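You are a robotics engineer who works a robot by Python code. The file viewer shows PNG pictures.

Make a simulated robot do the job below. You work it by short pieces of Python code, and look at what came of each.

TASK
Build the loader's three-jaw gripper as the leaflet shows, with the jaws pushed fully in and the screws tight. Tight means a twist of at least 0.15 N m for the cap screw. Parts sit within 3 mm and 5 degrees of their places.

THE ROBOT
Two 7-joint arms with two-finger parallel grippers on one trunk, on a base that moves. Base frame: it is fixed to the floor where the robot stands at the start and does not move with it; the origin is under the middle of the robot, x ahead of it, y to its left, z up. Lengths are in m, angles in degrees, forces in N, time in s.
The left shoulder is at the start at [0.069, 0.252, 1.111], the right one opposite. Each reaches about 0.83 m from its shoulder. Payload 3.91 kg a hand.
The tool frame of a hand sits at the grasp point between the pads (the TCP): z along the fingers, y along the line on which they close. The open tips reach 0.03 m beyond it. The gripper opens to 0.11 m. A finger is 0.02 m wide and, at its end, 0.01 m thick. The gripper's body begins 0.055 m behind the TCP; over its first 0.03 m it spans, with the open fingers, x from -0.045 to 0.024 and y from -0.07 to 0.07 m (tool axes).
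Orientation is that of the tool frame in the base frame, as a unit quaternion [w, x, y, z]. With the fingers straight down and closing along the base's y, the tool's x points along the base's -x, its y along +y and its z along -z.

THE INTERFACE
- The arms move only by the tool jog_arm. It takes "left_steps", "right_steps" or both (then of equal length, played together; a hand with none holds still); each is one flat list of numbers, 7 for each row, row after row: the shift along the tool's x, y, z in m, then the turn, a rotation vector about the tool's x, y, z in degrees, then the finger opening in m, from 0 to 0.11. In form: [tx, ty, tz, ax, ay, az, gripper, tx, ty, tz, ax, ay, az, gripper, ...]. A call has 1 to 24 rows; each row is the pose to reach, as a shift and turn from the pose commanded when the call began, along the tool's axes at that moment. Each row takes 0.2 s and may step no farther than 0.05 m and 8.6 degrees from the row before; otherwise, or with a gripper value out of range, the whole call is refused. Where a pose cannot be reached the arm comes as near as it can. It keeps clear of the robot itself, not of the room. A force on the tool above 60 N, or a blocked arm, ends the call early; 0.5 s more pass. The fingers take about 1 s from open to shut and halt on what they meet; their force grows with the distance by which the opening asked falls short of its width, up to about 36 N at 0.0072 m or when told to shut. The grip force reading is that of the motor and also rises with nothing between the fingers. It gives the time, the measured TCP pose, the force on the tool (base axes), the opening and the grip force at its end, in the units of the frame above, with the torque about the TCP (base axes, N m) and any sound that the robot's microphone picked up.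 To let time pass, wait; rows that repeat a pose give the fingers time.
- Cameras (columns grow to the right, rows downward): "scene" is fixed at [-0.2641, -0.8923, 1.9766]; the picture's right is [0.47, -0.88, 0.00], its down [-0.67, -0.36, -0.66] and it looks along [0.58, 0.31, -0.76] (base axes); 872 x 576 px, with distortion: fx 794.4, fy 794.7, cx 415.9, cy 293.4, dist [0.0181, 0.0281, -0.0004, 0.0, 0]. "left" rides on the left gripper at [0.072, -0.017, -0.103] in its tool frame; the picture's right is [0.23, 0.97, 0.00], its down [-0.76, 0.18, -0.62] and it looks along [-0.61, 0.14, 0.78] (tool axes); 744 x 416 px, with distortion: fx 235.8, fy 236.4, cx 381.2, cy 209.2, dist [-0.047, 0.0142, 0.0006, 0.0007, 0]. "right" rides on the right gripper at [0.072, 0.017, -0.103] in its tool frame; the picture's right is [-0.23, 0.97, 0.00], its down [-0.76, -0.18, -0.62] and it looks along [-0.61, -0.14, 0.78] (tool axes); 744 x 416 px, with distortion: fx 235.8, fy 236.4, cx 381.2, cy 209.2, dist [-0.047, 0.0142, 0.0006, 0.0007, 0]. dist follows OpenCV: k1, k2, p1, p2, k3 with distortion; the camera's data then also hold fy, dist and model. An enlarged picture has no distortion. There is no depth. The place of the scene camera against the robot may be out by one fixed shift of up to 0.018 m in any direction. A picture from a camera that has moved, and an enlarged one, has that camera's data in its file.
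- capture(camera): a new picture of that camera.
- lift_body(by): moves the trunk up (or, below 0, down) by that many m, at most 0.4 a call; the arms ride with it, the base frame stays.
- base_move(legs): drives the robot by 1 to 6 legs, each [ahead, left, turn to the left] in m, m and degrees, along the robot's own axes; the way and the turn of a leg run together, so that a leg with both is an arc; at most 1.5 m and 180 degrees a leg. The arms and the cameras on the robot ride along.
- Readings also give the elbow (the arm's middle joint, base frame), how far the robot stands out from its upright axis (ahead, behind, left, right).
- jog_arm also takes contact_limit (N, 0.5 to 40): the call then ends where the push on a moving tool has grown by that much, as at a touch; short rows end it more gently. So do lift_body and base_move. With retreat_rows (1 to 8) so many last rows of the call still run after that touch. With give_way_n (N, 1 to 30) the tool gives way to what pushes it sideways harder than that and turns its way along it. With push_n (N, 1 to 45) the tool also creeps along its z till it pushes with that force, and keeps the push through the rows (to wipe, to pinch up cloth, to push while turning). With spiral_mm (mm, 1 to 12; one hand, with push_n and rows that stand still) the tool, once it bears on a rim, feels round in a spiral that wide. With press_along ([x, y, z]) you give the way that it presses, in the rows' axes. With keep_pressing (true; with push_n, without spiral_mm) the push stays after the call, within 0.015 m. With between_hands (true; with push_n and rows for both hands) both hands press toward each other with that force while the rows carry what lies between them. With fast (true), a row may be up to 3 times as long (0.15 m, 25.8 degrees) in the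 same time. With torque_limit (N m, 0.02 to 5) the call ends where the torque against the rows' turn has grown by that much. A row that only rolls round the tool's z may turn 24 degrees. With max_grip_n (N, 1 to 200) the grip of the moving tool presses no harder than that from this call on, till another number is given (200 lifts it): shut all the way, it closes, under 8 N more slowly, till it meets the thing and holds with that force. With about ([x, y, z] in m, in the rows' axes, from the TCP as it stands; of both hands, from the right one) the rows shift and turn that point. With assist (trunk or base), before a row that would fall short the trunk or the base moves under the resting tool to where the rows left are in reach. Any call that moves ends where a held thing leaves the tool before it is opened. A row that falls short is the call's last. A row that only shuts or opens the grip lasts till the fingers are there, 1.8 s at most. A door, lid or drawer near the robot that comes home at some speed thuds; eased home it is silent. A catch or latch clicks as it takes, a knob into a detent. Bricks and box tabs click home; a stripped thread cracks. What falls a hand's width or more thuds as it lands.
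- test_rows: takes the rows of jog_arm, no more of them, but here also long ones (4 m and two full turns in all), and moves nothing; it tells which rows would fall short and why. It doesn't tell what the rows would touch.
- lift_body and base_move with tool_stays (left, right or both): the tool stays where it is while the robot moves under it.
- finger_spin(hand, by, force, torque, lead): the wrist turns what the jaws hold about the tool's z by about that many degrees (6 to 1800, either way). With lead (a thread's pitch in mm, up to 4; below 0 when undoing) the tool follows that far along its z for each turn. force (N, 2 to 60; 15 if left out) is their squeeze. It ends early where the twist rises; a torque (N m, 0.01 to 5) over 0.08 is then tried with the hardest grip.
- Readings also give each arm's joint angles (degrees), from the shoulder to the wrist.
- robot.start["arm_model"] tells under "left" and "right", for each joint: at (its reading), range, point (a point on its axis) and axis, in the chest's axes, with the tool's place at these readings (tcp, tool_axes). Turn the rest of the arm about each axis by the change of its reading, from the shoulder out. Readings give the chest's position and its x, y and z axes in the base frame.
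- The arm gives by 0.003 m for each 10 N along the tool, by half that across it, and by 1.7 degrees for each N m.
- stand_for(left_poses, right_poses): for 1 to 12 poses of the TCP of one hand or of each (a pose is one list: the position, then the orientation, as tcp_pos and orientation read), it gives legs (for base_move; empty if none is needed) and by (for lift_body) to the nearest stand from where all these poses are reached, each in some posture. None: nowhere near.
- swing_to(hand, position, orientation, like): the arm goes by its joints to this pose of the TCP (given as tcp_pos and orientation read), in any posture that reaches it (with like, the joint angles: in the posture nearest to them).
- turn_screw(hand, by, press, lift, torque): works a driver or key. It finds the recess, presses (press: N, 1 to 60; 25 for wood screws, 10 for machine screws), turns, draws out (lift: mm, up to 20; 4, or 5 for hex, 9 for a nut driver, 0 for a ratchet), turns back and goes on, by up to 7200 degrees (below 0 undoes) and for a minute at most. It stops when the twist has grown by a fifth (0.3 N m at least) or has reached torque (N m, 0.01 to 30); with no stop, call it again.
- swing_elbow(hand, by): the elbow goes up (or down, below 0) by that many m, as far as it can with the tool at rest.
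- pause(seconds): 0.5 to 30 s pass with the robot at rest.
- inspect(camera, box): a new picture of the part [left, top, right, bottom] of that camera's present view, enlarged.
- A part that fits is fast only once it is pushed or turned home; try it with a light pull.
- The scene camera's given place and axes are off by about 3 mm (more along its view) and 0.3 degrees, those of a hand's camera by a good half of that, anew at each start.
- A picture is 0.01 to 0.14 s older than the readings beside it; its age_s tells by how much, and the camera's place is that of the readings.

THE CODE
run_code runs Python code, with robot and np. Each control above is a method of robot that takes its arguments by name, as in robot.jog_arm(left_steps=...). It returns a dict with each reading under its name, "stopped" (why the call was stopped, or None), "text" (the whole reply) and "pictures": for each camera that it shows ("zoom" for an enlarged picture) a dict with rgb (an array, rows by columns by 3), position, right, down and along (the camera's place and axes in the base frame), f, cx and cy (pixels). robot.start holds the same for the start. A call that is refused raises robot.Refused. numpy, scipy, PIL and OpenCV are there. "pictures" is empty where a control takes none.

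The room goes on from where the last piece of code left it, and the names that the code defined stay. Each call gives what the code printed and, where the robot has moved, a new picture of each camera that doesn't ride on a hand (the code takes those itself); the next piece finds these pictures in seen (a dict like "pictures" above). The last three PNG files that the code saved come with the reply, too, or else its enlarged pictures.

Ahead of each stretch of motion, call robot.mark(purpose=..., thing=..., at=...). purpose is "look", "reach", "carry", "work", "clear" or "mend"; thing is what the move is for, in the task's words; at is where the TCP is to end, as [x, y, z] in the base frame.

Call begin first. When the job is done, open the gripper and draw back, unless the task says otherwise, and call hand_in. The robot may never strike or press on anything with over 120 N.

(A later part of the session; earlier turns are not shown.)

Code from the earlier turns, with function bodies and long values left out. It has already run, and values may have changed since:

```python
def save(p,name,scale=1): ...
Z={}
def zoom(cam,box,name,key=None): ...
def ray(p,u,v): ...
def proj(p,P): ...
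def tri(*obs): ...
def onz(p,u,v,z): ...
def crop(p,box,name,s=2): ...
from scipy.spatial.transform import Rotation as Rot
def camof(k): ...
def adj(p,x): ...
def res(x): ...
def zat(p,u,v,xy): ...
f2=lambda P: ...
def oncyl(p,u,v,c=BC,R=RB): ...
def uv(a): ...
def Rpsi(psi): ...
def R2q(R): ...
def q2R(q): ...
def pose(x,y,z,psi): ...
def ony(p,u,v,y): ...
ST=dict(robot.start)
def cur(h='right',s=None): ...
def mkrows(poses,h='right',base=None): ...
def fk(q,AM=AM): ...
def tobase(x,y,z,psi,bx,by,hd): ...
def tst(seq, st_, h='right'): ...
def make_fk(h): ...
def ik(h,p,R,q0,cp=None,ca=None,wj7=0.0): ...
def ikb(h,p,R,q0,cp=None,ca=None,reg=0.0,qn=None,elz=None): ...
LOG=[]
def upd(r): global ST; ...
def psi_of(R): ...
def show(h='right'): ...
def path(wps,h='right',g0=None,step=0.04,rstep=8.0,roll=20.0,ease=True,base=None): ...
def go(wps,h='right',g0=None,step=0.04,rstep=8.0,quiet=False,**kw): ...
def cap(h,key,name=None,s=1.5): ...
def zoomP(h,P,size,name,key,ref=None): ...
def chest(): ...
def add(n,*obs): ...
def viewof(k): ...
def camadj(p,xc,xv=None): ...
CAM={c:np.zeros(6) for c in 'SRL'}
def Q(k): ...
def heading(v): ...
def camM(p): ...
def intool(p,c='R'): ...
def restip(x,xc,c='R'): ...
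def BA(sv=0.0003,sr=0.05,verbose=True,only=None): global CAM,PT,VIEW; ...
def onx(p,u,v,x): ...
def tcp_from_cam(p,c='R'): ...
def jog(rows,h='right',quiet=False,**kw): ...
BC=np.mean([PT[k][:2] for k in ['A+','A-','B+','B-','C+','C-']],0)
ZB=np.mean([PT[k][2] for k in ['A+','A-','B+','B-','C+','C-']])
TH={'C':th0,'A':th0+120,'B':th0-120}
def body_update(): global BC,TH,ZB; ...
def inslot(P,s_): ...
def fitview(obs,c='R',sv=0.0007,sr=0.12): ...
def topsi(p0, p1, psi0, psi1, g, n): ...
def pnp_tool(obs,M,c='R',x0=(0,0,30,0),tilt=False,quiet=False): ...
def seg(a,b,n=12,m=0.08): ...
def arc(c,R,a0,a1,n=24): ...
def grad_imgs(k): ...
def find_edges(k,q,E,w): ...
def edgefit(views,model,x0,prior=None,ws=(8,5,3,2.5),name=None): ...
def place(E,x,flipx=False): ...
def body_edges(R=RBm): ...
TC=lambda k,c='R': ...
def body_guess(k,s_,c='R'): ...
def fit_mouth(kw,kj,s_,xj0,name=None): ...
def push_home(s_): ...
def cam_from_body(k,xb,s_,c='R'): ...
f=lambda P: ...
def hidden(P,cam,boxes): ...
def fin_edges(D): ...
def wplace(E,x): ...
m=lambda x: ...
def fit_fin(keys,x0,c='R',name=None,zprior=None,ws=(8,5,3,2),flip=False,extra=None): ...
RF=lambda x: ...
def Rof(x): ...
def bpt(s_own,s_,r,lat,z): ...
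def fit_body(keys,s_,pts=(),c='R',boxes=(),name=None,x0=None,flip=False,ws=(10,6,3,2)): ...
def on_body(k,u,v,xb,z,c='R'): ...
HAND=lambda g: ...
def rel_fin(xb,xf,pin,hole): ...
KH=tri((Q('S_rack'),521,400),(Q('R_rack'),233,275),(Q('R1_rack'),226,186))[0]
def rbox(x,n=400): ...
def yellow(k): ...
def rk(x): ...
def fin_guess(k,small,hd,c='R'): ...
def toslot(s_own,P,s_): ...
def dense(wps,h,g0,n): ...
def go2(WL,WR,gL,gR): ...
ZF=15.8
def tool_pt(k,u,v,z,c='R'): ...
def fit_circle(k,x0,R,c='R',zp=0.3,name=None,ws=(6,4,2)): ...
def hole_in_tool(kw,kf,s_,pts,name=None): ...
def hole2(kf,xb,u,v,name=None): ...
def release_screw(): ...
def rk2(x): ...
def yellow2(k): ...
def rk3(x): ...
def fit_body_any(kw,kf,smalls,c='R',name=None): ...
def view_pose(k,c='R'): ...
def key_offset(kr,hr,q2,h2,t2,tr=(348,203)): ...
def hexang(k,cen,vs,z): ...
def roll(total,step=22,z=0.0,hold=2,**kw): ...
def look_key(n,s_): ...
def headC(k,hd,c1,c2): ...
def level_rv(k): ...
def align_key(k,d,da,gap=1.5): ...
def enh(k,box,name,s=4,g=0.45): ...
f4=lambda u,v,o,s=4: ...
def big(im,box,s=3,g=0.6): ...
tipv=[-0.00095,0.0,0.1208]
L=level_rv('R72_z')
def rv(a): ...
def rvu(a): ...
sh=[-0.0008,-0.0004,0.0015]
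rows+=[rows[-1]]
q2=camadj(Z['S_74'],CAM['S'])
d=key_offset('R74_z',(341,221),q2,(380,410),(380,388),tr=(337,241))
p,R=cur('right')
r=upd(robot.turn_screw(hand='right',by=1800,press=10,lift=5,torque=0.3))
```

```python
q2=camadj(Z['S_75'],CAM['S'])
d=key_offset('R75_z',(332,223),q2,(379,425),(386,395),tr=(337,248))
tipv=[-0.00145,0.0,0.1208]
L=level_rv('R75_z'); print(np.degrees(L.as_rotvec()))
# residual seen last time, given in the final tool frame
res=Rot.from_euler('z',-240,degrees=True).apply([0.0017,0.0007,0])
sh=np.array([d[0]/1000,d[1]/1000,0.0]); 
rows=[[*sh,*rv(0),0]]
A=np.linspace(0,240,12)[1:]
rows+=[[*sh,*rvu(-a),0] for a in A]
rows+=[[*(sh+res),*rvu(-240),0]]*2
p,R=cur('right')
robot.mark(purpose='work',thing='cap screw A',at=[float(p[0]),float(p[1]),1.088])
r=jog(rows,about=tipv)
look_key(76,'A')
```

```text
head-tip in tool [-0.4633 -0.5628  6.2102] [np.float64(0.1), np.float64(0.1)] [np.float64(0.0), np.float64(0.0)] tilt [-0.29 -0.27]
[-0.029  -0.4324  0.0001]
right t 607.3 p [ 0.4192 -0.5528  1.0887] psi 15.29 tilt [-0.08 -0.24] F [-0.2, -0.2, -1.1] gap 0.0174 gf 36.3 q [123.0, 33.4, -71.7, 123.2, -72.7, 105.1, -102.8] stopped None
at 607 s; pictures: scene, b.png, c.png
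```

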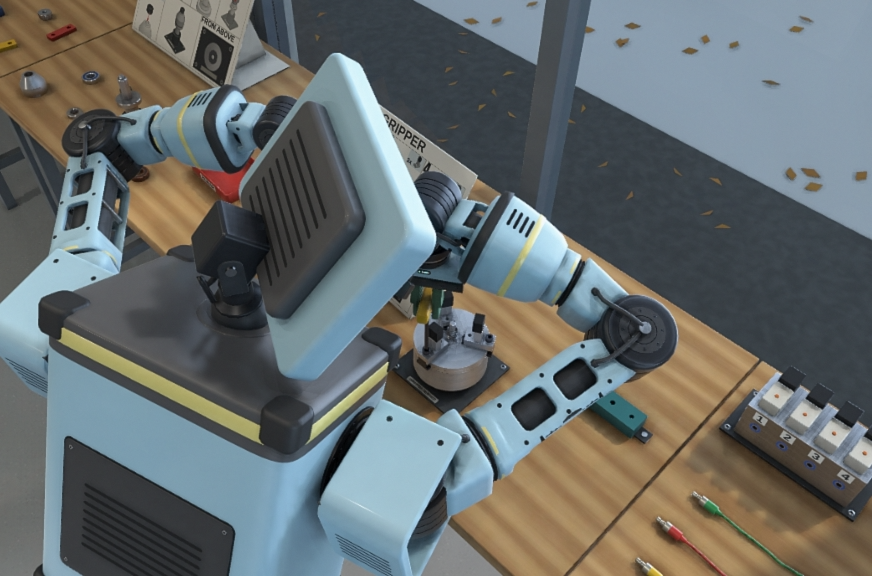

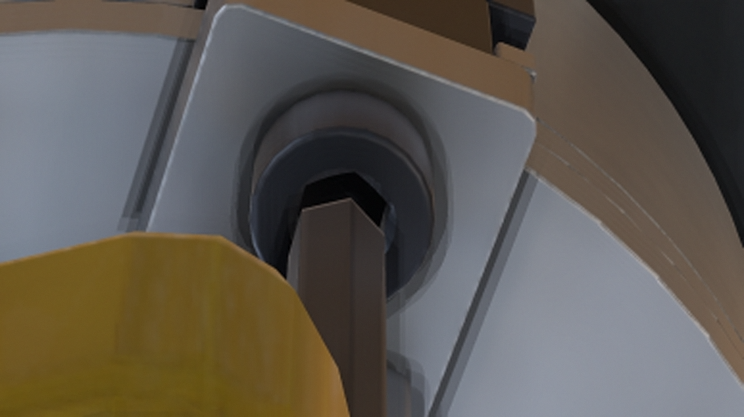

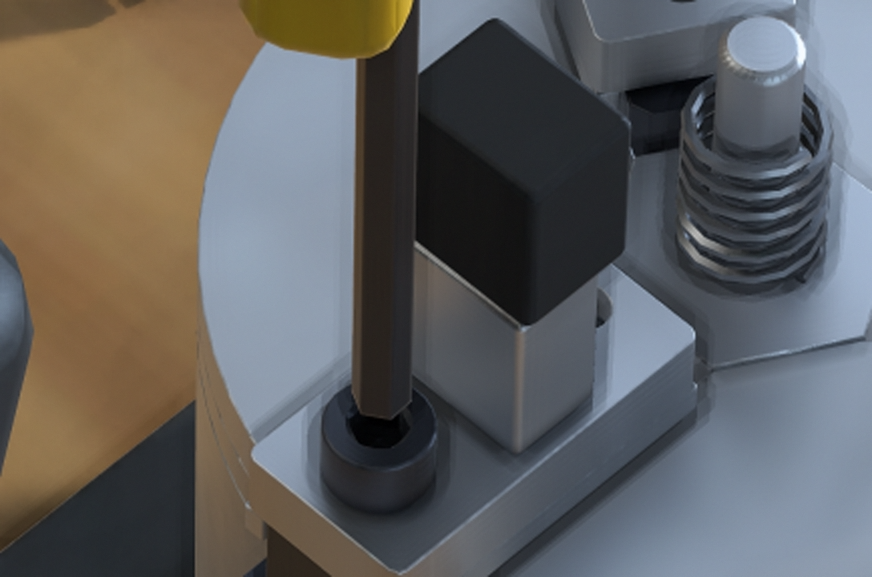

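```python
q2=camadj(Z['S_76'],CAM['S'])
d=key_offset('R76_z',(343,218),q2,(379,425),(382,396),tr=(337,248))
if np.hypot(d[0],d[1])<1.3:
    p,R=cur('right')
    robot.mark(purpose='work',thing='cap screw A',at=[float(p[0]),float(p[1]),1.080])
    r=upd(robot.turn_screw(hand='right',by=1200,press=10,lift=5,torque=0.3))
    print(r['text'][-120:]); show()
    look_key(77,'A')
```

```text
head-tip in tool [-0.0212  0.3472  5.5602] [np.float64(0.1), np.float64(0.1)] [np.float64(0.0), np.float64(0.0)] tilt [-0.12 -0.29]
s: [[0.8966, -0.007, -0.4428], [0.0079, 1.0, 0.0], [0.4428, -0.0035, 0.8966]]
turned: 196.0
stopped: the twist has grown
right t 639.1 p [ 0.419  -0.5519  1.0791] psi -19.11 tilt [0.3  0.41] F [-0.2, 0.3, -0.9] gap 0.0174 gf 36.0 q [127.5, 34.7, -77.7, 123.2, -71.4, 99.9, -70.2] stopped the twist has grown
at 639 s; pictures: scene, b.png, c.png
```

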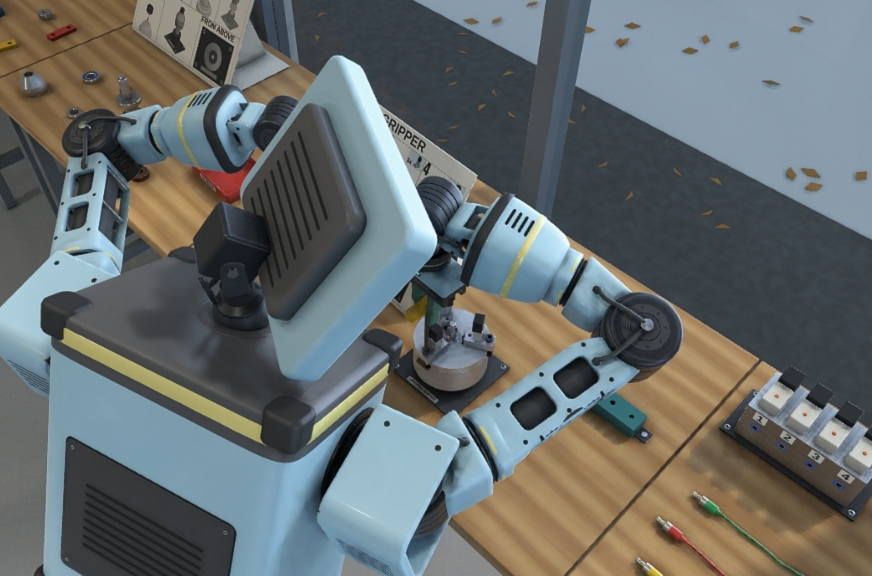

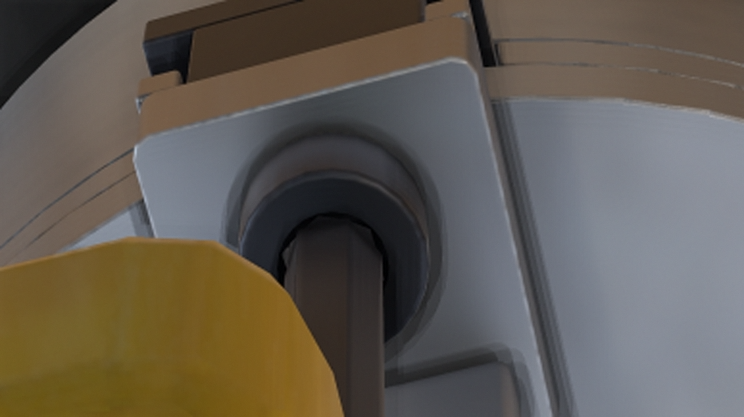

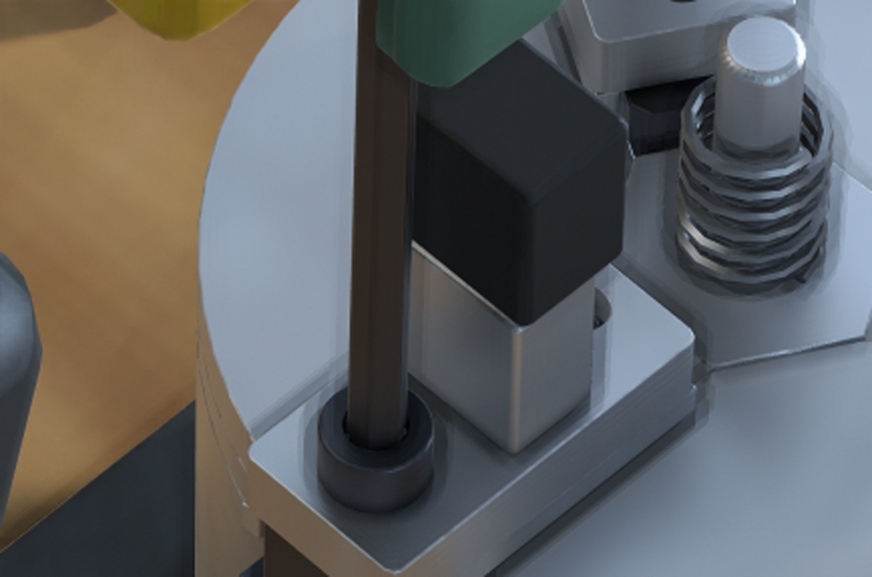

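```python
p,R=cur('right')
robot.mark(purpose='work',thing='cap screw A',at=[float(v) for v in p])
print(ST['right_wrist_torque'])
rows=[[0,0,0,0,0,1.5*i,0] for i in range(1,25)]
r=jog(rows,torque_limit=0.22,about=[-0.0018,0,0.1208])
print(r['right_wrist_torque'], r['text'][-300:])
look_key(78,'A')
```

```text
[-0.02, 0.02, -0.02]
right t 640.6 p [ 0.4206 -0.5505  1.0799] psi -25.18 tilt [-0.26  0.41] F [-1.3, -1.0, -0.2] gap 0.0174 gf 36.3 q [127.9, 34.2, -78.3, 122.8, -71.3, 100.0, -64.0] stopped stopped in row 6 (right hand): the torque grew by the amount asked; the commanded pose is now the measured one
[0.02, 0.01, 0.01]  -0.4334, -0.6]
stands out: [0.529, 0.289, 0.517, 0.482]
chest position: [0.0982, -0.434, 1.1512]
chest axes: [[0.8966, -0.0071, -0.4428], [0.0079, 1.0, -0.0002], [0.4428, -0.0033, 0.8966]]
stopped in row 6 (right hand): the torque grew by the amount asked; the commanded pose is now the measured one
at 641 s; pictures: scene, b.png, c.png
```

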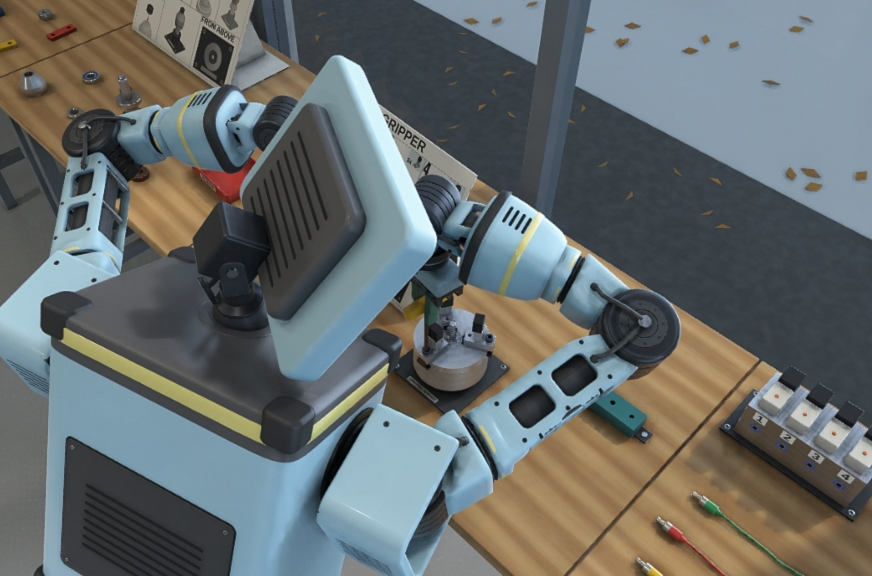

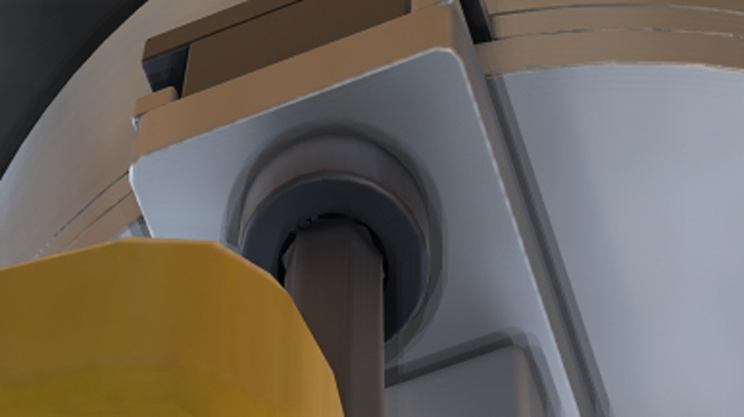

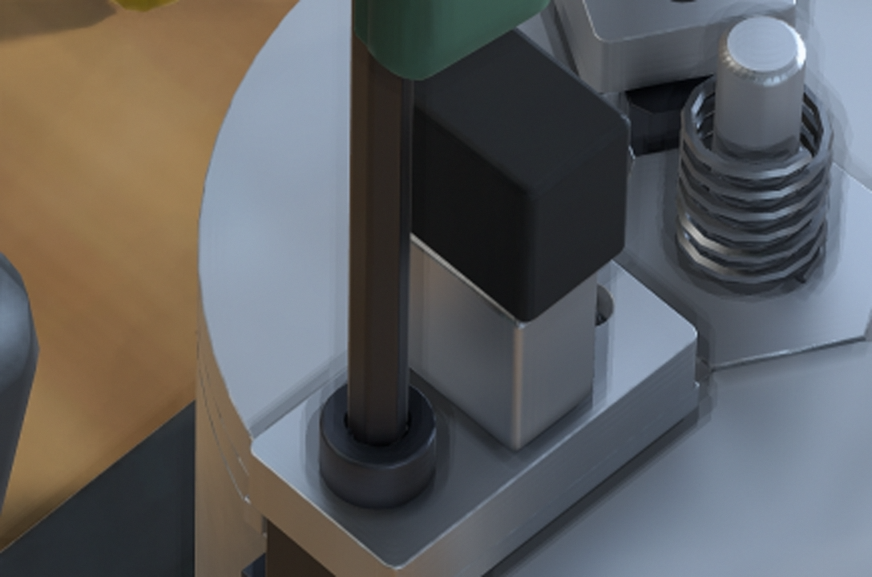

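```python
p,R=cur('right')
Rk=Rpsi(-197.6); tk=np.array(KH[:2])-(Rk@np.array([-0.0018,0,0.1208]))[:2]
print(tk)
robot.mark(purpose='carry',thing='hex key',at=[float(tk[0]),float(tk[1]),0.972])
r=go([((p[0],p[1],p[2]+0.014),R,0),
      ((p[0]-0.006,p[1]-0.004,1.128),-40,0),
      ((0.430,-0.620,1.132),-75,0),
      ((0.490,-0.800,1.085),-160,0),
      ((*tk,1.035),-197.6,0),
      ((*tk,1.012),-197.6,0),((*tk,1.008),-197.6,0),((*tk,1.008),-197.6,0)],'right',g0=0)
zoom('right',[335,85,435,175],'a.png','R79_w')
zoom('right',[365,112,400,142],'b.png','R79_z')
ps=cap('scene','S79')
zoomP('scene',[*KH[:2],0.885],50,'c.png','S79_z',ps)
```

```text
[ 0.518  -0.8827]
right t 646.7 p [ 0.5199 -0.8829  1.0227] psi 162.06 tilt [-0.69 -0.7 ] F [-0.9, -0.2, 27.1] gap 0.0169 gf 35.8 q [124.7, 72.7, -90.1, 100.3, -86.6, 97.6, 45.2] stopped None
at 647 s; pictures: scene, a.png, b.png, c.png
```

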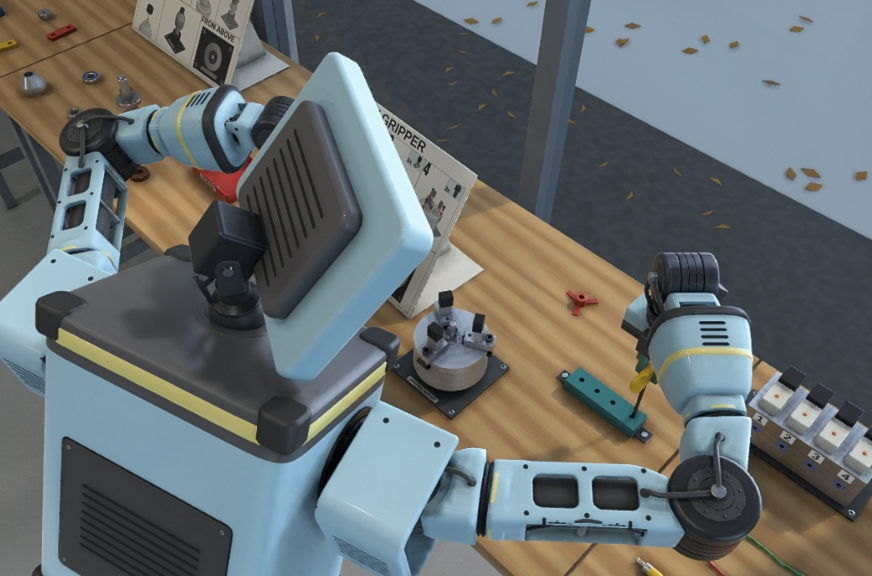

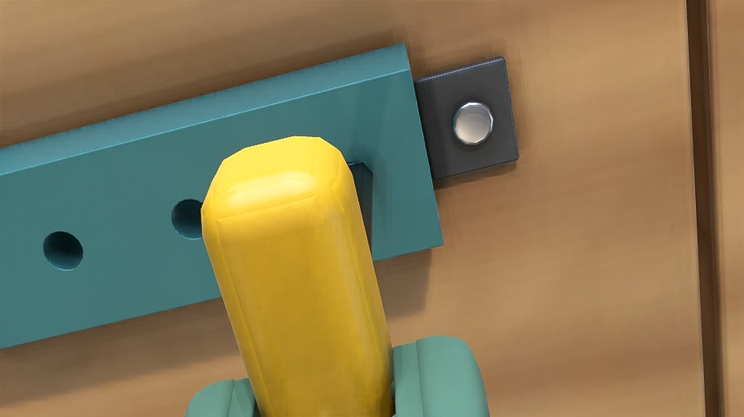

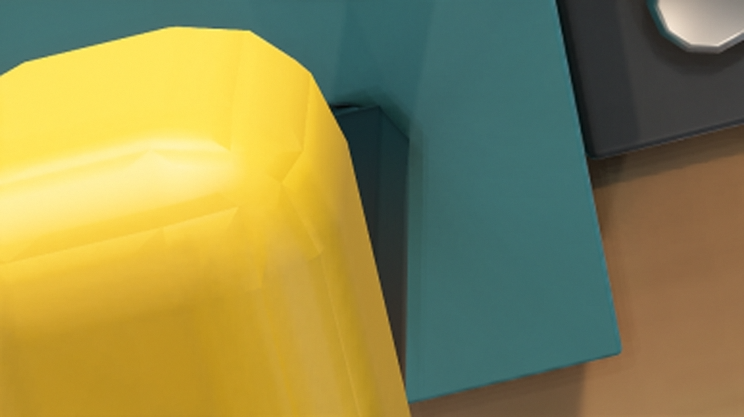

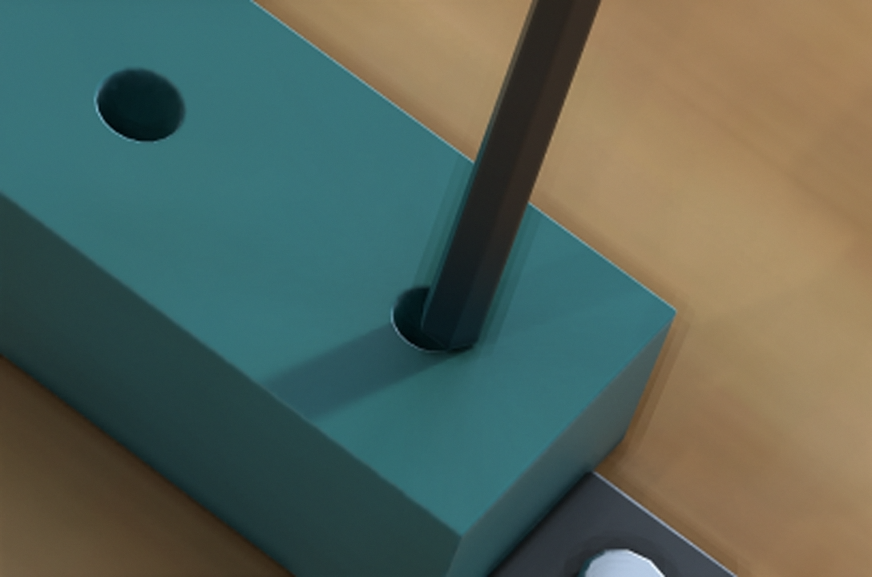

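```python
for r in LOG[-4:]:
    print(r['t'],r.get('right_tcp_pos'),r.get('right_wrist_force'),r.get('right_wrist_torque'),r.get('right_finger_gap'),r.get('stopped'),r['text'][-200:].split('\n')[-2:])
p=cap('right','R80','a.png')
zoom('scene',[400,280,520,360],'b.png','S80_z')
zoom('scene',[590,330,710,440],'c.png','S80_k')
```

```text
639.1 [0.419, -0.5519, 1.0791] [-0.2, 0.3, -0.9] [-0.02, 0.02, -0.02] 0.0174 the twist has grown ['turned: 196.0', 'stopped: the twist has grown']
640.6 [0.4206, -0.5505, 1.0799] [-1.3, -1.0, -0.2] [0.02, 0.01, 0.01] 0.0174 stopped in row 6 (right hand): the torque grew by the amount asked; the commanded pose is now the measured one ['est axes: [[0.8966, -0.0071, -0.4428], [0.0079, 1.0, -0.0002], [0.4428, -0.0033, 0.8966]]', 'stopped in row 6 (right hand): the torque grew by the amount asked; the commanded pose is now the measured one']
644.0 [0.4608, -0.7176, 1.104] [0.1, 0.1, -0.6] [0.01, -0.03, 0.0] 0.0169 None ['chest position: [0.0961, -0.4329, 1.1565]', 'chest axes: [[0.9, -0.0071, -0.4359], [0.0078, 1.0, -0.0002], [0.4359, -0.0032, 0.9]]']
646.7 [0.5199, -0.8829, 1.0227] [-0.9, -0.2, 27.1] [-0.19, 0.11, -0.02] 0.0169 None ['chest position: [0.0945, -0.4327, 1.1551]', 'chest axes: [[0.9008, -0.0076, -0.4341], [0.0078, 1.0, -0.0012], [0.4341, -0.0024, 0.9008]]']
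at 647 s; pictures: a.png, b.png, c.png
```

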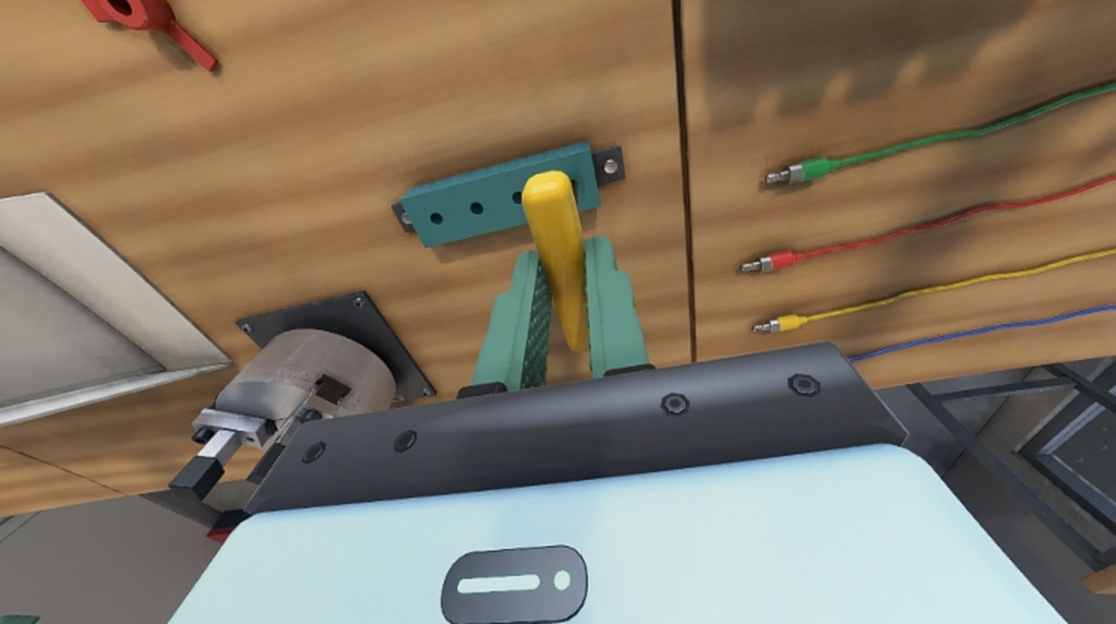

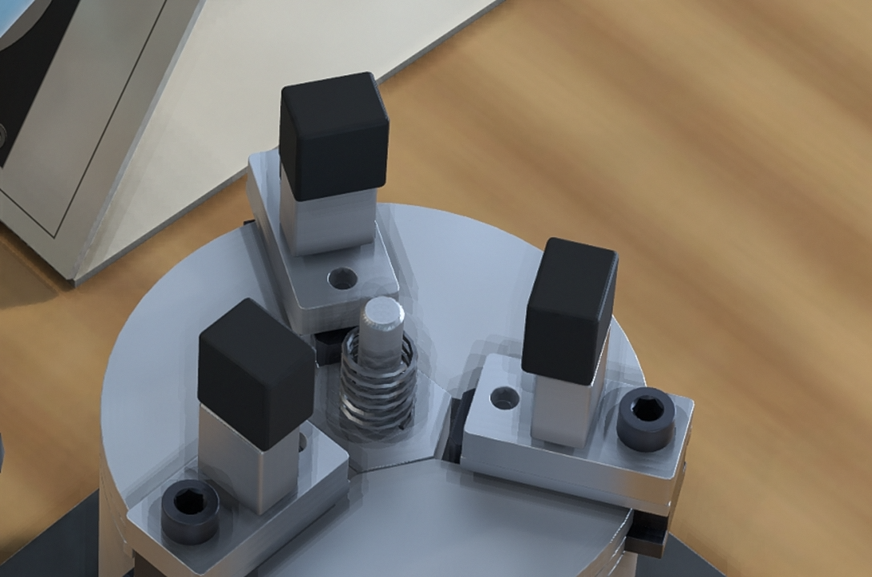

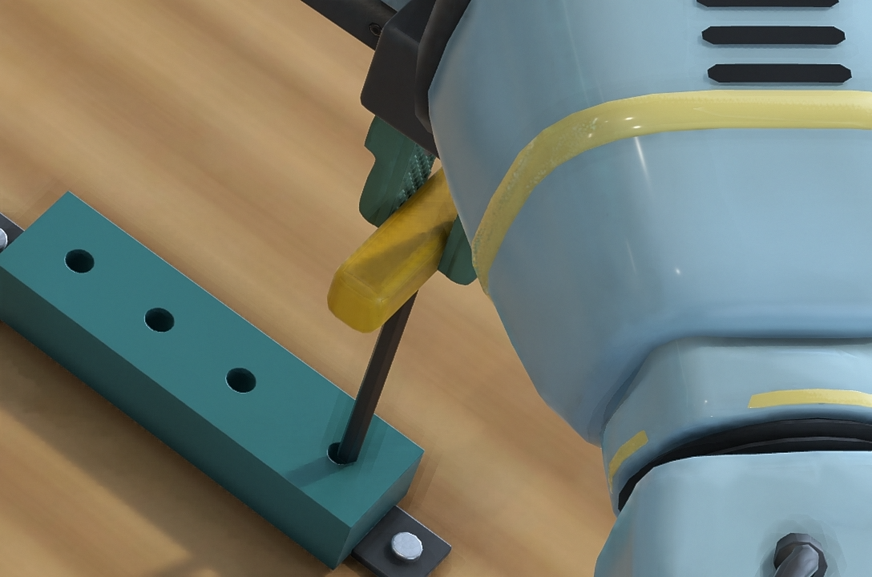

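```python
qs=camadj(Z['S79_z'],CAM['S'])
h=onz(qs,433,319,0.8764); t=onz(qs,450,331,0.8764); h2=onz(qs,140,105,0.8764)
print(h,t,(h-t)*1000,h2)
p,R=cur('right')
robot.mark(purpose='mend',thing='hex key',at=[float(p[0]),float(p[1]),1.026])
r=jog([[0,0,-0.010,0,0,0,0],[0,0,-0.018,0,0,0,0],[0,0,-0.018,0,0,0,0]])
zoom('right',[335,85,435,175],'a.png','R81_w')
zoom('right',[365,102,400,132],'b.png','R81_z')
ps=cap('scene','S81')
zoomP('scene',[*KH[:2],0.885],50,'c.png','S81_z',ps)
```

```text
[ 0.5166 -0.8824  0.8764] [ 0.516  -0.8845  0.8764] [0.5918 2.0707 0.    ] [ 0.5278 -0.8459  0.8764]
right t 647.5 p [ 0.5192 -0.8841  1.0269] psi 162.28 tilt [-0.13 -0.1 ] F [-0.3, 0.2, -1.1] gap 0.0169 gf 35.4 q [125.1, 72.8, -89.4, 100.1, -85.9, 98.8, 45.1] stopped None
at 648 s; pictures: scene, a.png, b.png, c.png
```

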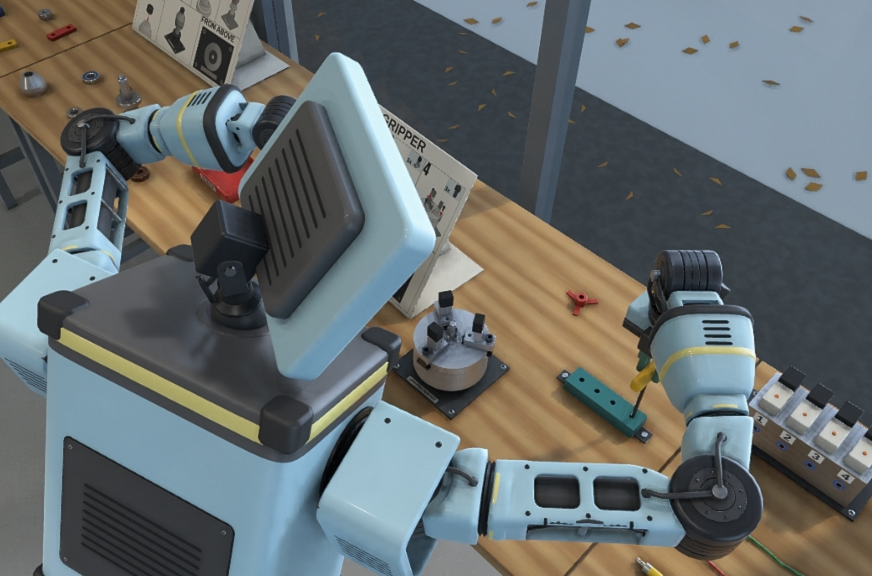

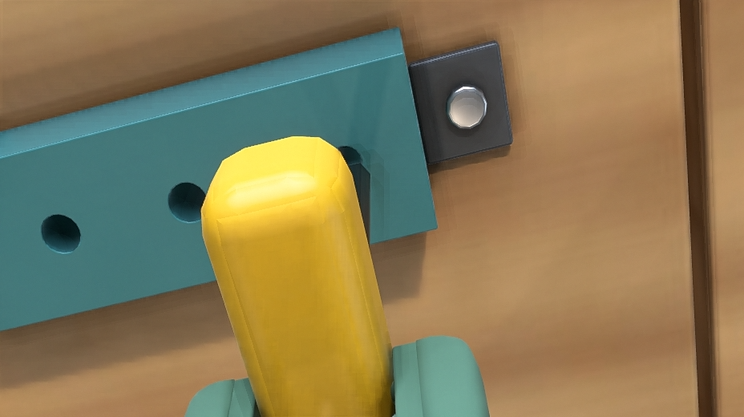

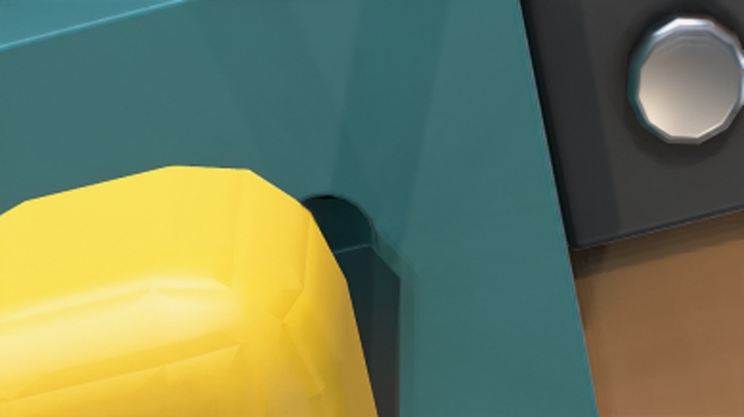

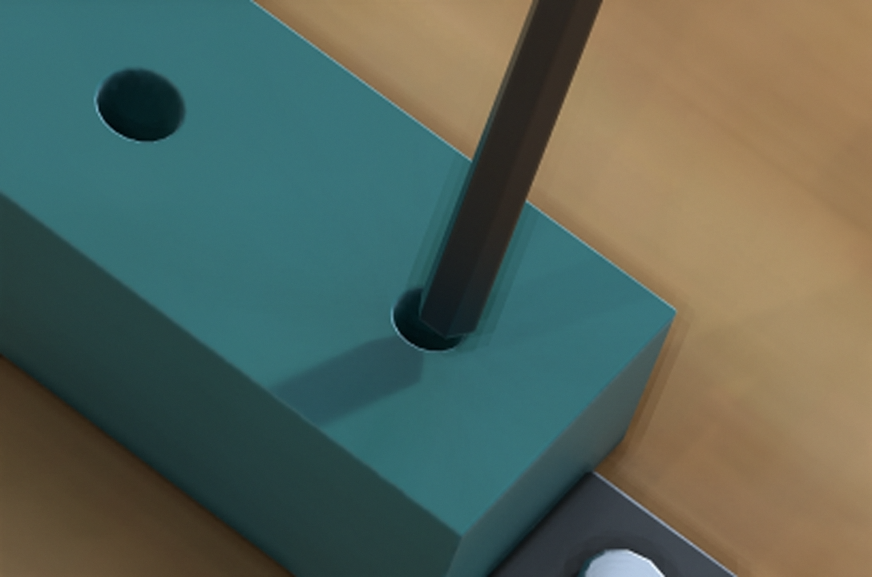

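```python
q2=camadj(Z['S81_z'],CAM['S'])
d=key_offset('R81_z',(327,245),q2,(432,319),(449,318),tr=(360,287))
p,R=cur('right')
robot.mark(purpose='carry',thing='hex key',at=[float(p[0]),float(p[1]+0.002),0.997])
row=[d[0]/1000,d[1]/1000,0.0005,0,0,0,0]
r=jog([row,row])
zoom('right',[365,102,400,132],'b.png','R82_z')
ps=cap('scene','S82')
zoomP('scene',[*KH[:2],0.885],50,'c.png','S82_z',ps)
```

```text
head-tip in tool [ 2.0251 -2.2413  5.1047] [np.float64(0.4), np.float64(0.4)] [np.float64(0.3), np.float64(0.3)] tilt [-0.19 -0.  ]
right t 648.1 p [ 0.5215 -0.8835  1.0274] psi 162.28 tilt [-0.13 -0.1 ] F [-0.7, -0.3, -0.5] gap 0.0169 gf 35.9 q [125.0, 72.2, -89.4, 99.6, -85.9, 98.8, 45.0] stopped None
at 648 s; pictures: scene, b.png, c.png
```

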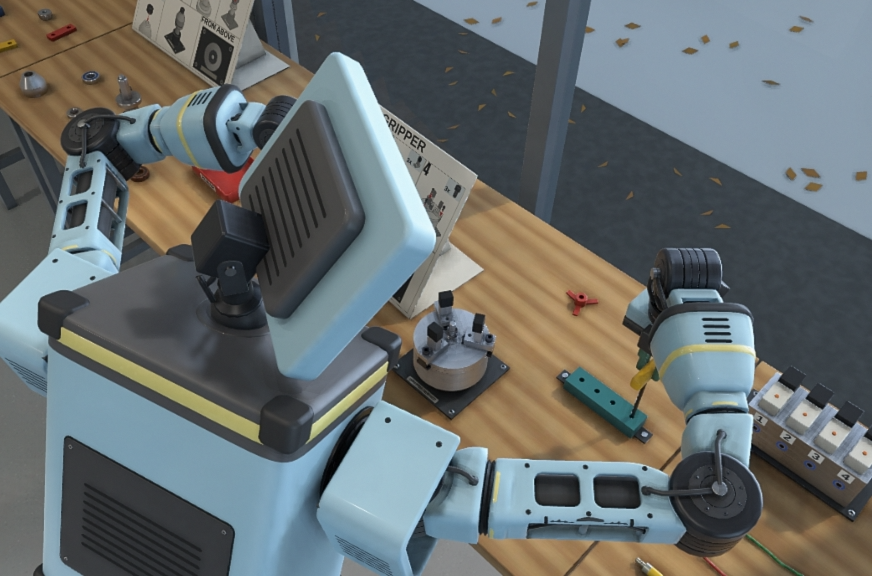

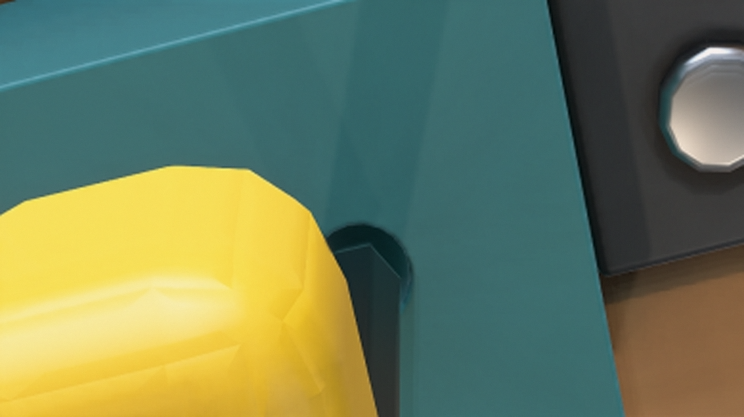

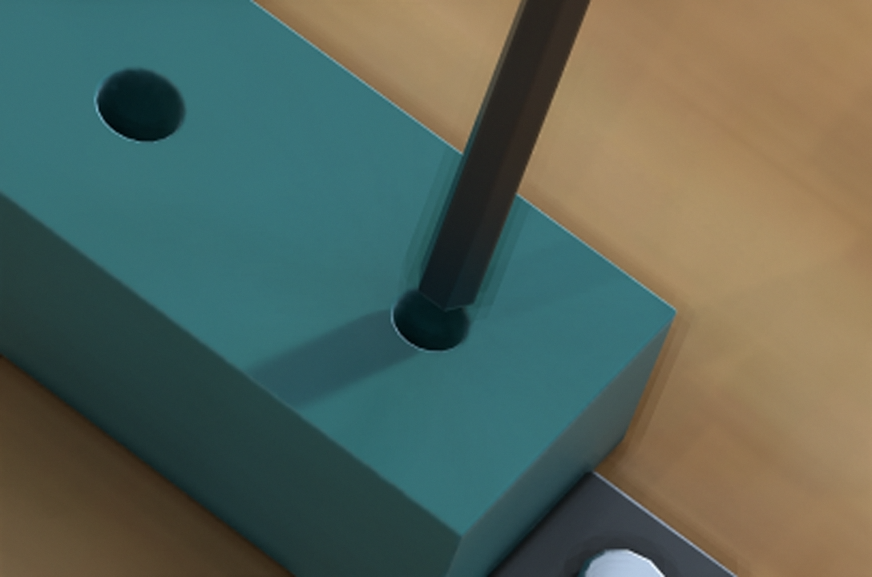

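```python
q2=camadj(Z['S82_z'],CAM['S'])
d=key_offset('R82_z',(362,273),q2,(430.5,319),(448,290),tr=(360,287))
dx,dy=d[0]/1000,d[1]/1000
zs=[0.001,0.002,0.004,0.006,0.008,0.011,0.015,0.019,0.023,0.026,0.029,0.031,0.033,0.035]
r=jog([[dx,dy,z,0,0,0,0] for z in zs],contact_limit=4)
zoom('right',[335,85,435,175],'b.png','R83_w')
ps=cap('scene','S83')
zoomP('scene',[*KH[:2],0.885],50,'c.png','S83_z',ps)
```

```text
head-tip in tool [-0.7406 -0.1894  5.3341] [np.float64(0.1), np.float64(0.1)] [np.float64(0.3), np.float64(0.3)] tilt [-0.23 -0.01]
right t 651.4 p [ 0.5212 -0.8817  0.9951] psi 162.28 tilt [-0.15 -0.21] F [0.5, -0.9, 0.1] gap 0.0169 gf 35.6 q [121.5, 73.1, -90.2, 100.9, -87.7, 94.8, 45.3] stopped stopped in row 14 (right hand): the force on the tool changed by as much as was asked; the commanded pose now lies on the row's line, as far along as the tool got
at 651 s; pictures: scene, b.png, c.png
```

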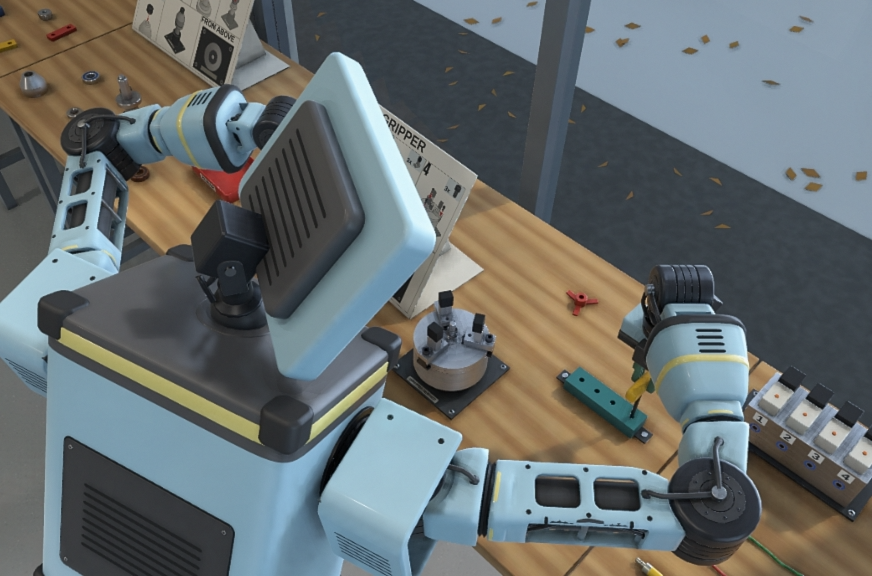

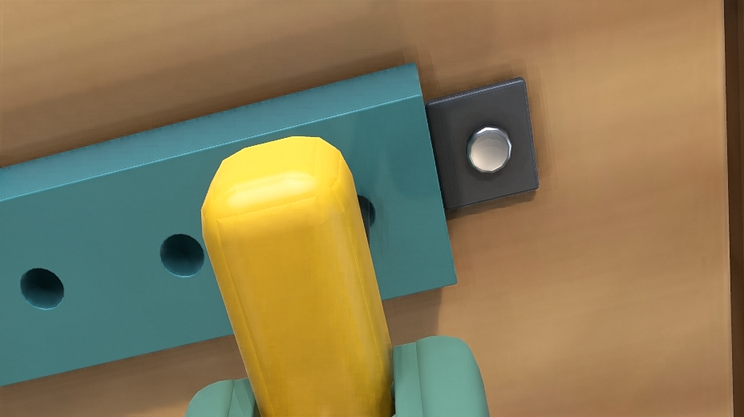

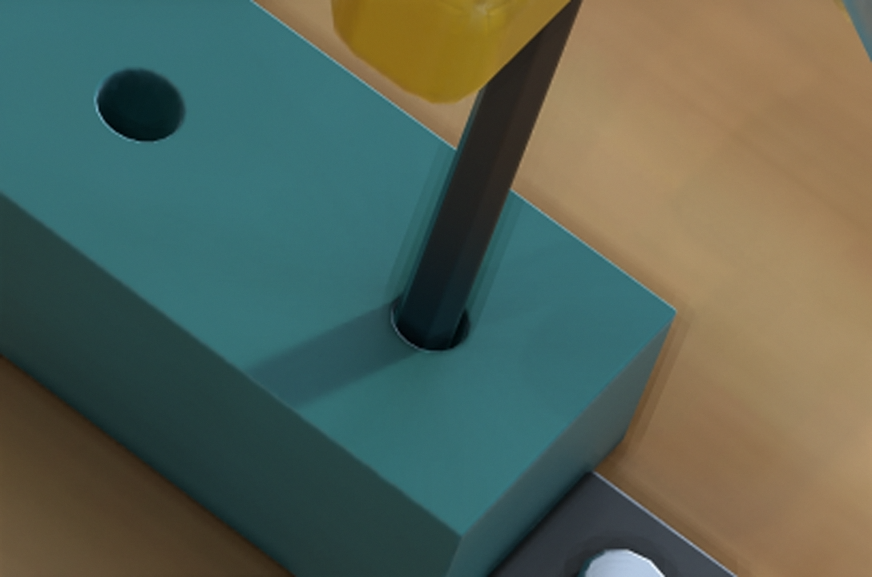

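```python
qs=camadj(Z['S80_z'],CAM['S'])
for s_,px in (('B',(504,398)),('C',(342,278))):
    P=onz(qs,*px,ZB+ZF/1000); print(s_,'small hole',inslot(P,s_))
for s_,px in (('B',(646,409)),('A',(189,500))):
    P=onz(qs,*px,ZB+(ZF+7.9)/1000); print(s_,'head',inslot(P,s_))
p,R=cur('right')
robot.mark(purpose='clear',thing='hex key',at=[float(p[0]),float(p[1]),1.03])
r=jog([[0,0,0,0,0,0,0.036],[0,0,-0.012,0,0,0,0.036],[0,0,-0.036,0,0,0,0.036]])
def at(hd,r_,z): return (*(BC+r_*uv(hd)),z)
robot.mark(purpose='reach',thing='base jaw A',at=[float(v) for v in at(TH['A'],0.090,0.966)])
r=go([((0.490,-0.820,1.040),-197.5,0.03),
      (at(208,0.108,1.010),-197.5,0.004),
      (at(180,0.098,0.985),-197.5,0.004),
      (at(TH['A'],0.092,0.970),-197.5,0.004),
      (at(TH['A'],0.090,0.966),-197.5,0.004),(at(TH['A'],0.090,0.966),-197.5,0.004)],'right',g0=0.036)
pp=cap('right','R84','a.png')
zoom('scene',[400,280,520,360],'b.png','S84_z')
```

```text
B small hole [29.37  0.21 15.8 ]
C small hole [28.7   0.54 15.8 ]
B head [62.02 -0.34 23.7 ]
A head [61.57 -0.43 23.7 ]
right t 652.8 p [ 0.5187 -0.8831  1.0325] psi 162.28 tilt [-0.15 -0.21] F [-0.3, -0.6, 0.4] gap 0.0359 gf 0.0 q [124.3, 72.5, -87.5, 100.0, -85.9, 100.0, 45.2] stopped None
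right t 655.8 p [ 0.3949 -0.5407  0.9661] psi 162.28 tilt [-0.3   0.28] F [-0.3, 0.2, -0.5] gap 0.0042 gf 0.0 q [118.3, 33.9, -91.9, 131.2, -88.1, 88.3, 114.4] stopped None
at 656 s; pictures: scene, a.png, b.png
```

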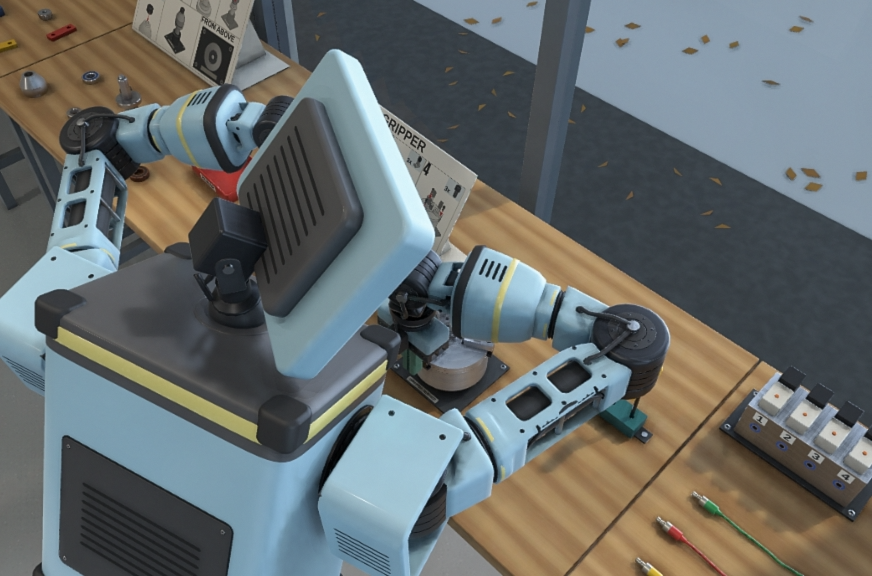

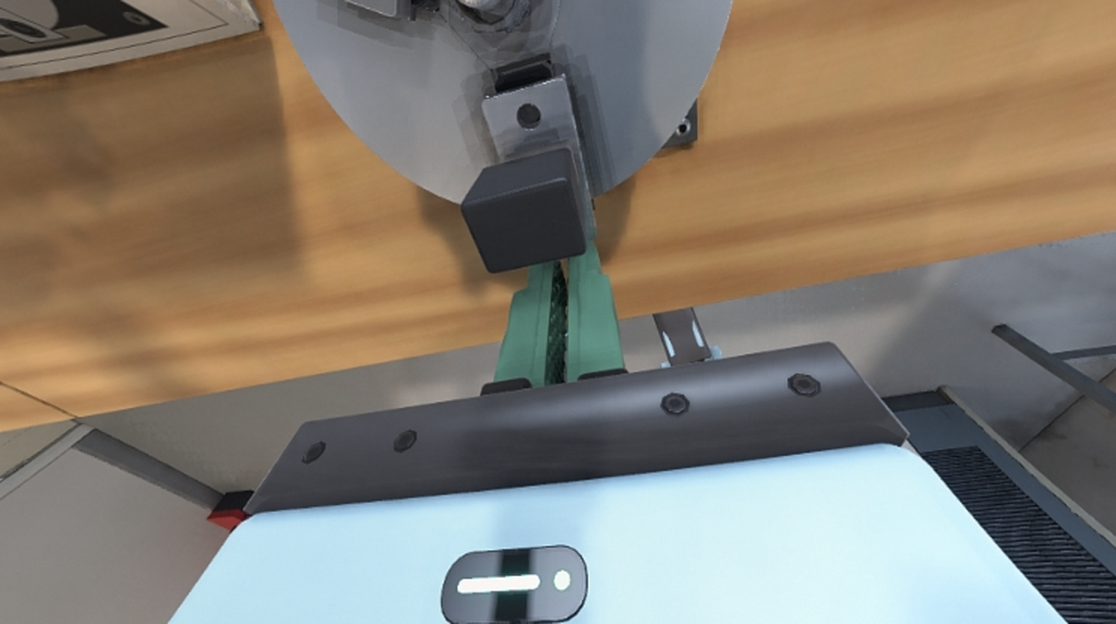

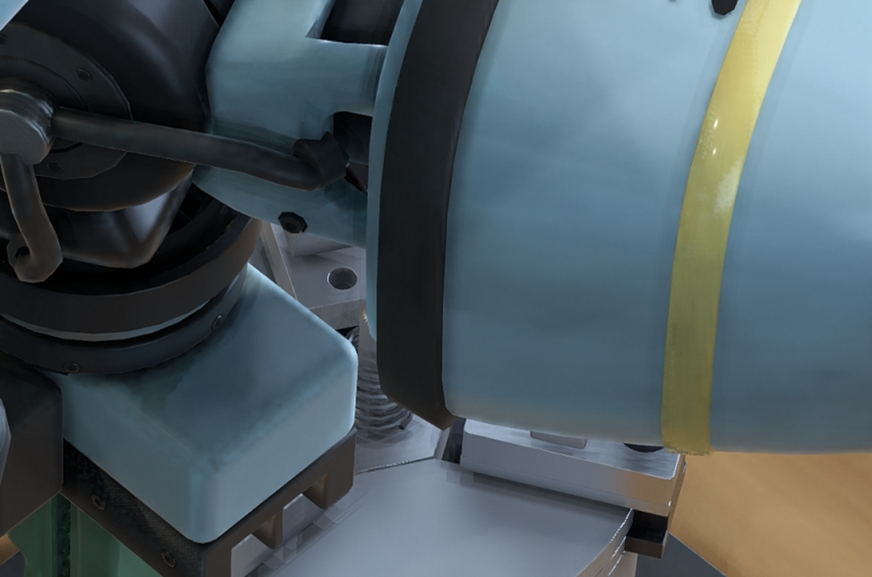

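```python
zoom('right',[300,0,420,110],'a.png','R84_z')
robot.mark(purpose='work',thing='base jaw A',at=[float(v) for v in at(TH['A'],0.079,0.966)])
xs=[0.003,0.005,0.007,0.0085,0.010,0.0115,0.013,0.0145,0.016]
r=jog([[x,0.0015,0,0,0,0,0.004] for x in xs],contact_limit=8)
print(inslot(cur()[0],'A'))
zoom('right',[300,0,420,110],'b.png','R85_z')
```

```text
right t 658.2 p [ 0.4044 -0.5472  0.9667] psi 162.51 tilt [-0.14  0.6 ] F [-1.9, 1.8, -1.4] gap 0.0041 gf 0.0 q [118.0, 35.0, -91.6, 129.7, -87.7, 88.5, 111.6] stopped stopped in row 9 (right hand): the force on the tool changed by as much as was asked; the commanded pose now lies on the row's line, as far along as the tool got
[77.41  0.88 26.38]
at 658 s; pictures: scene, a.png, b.png
```

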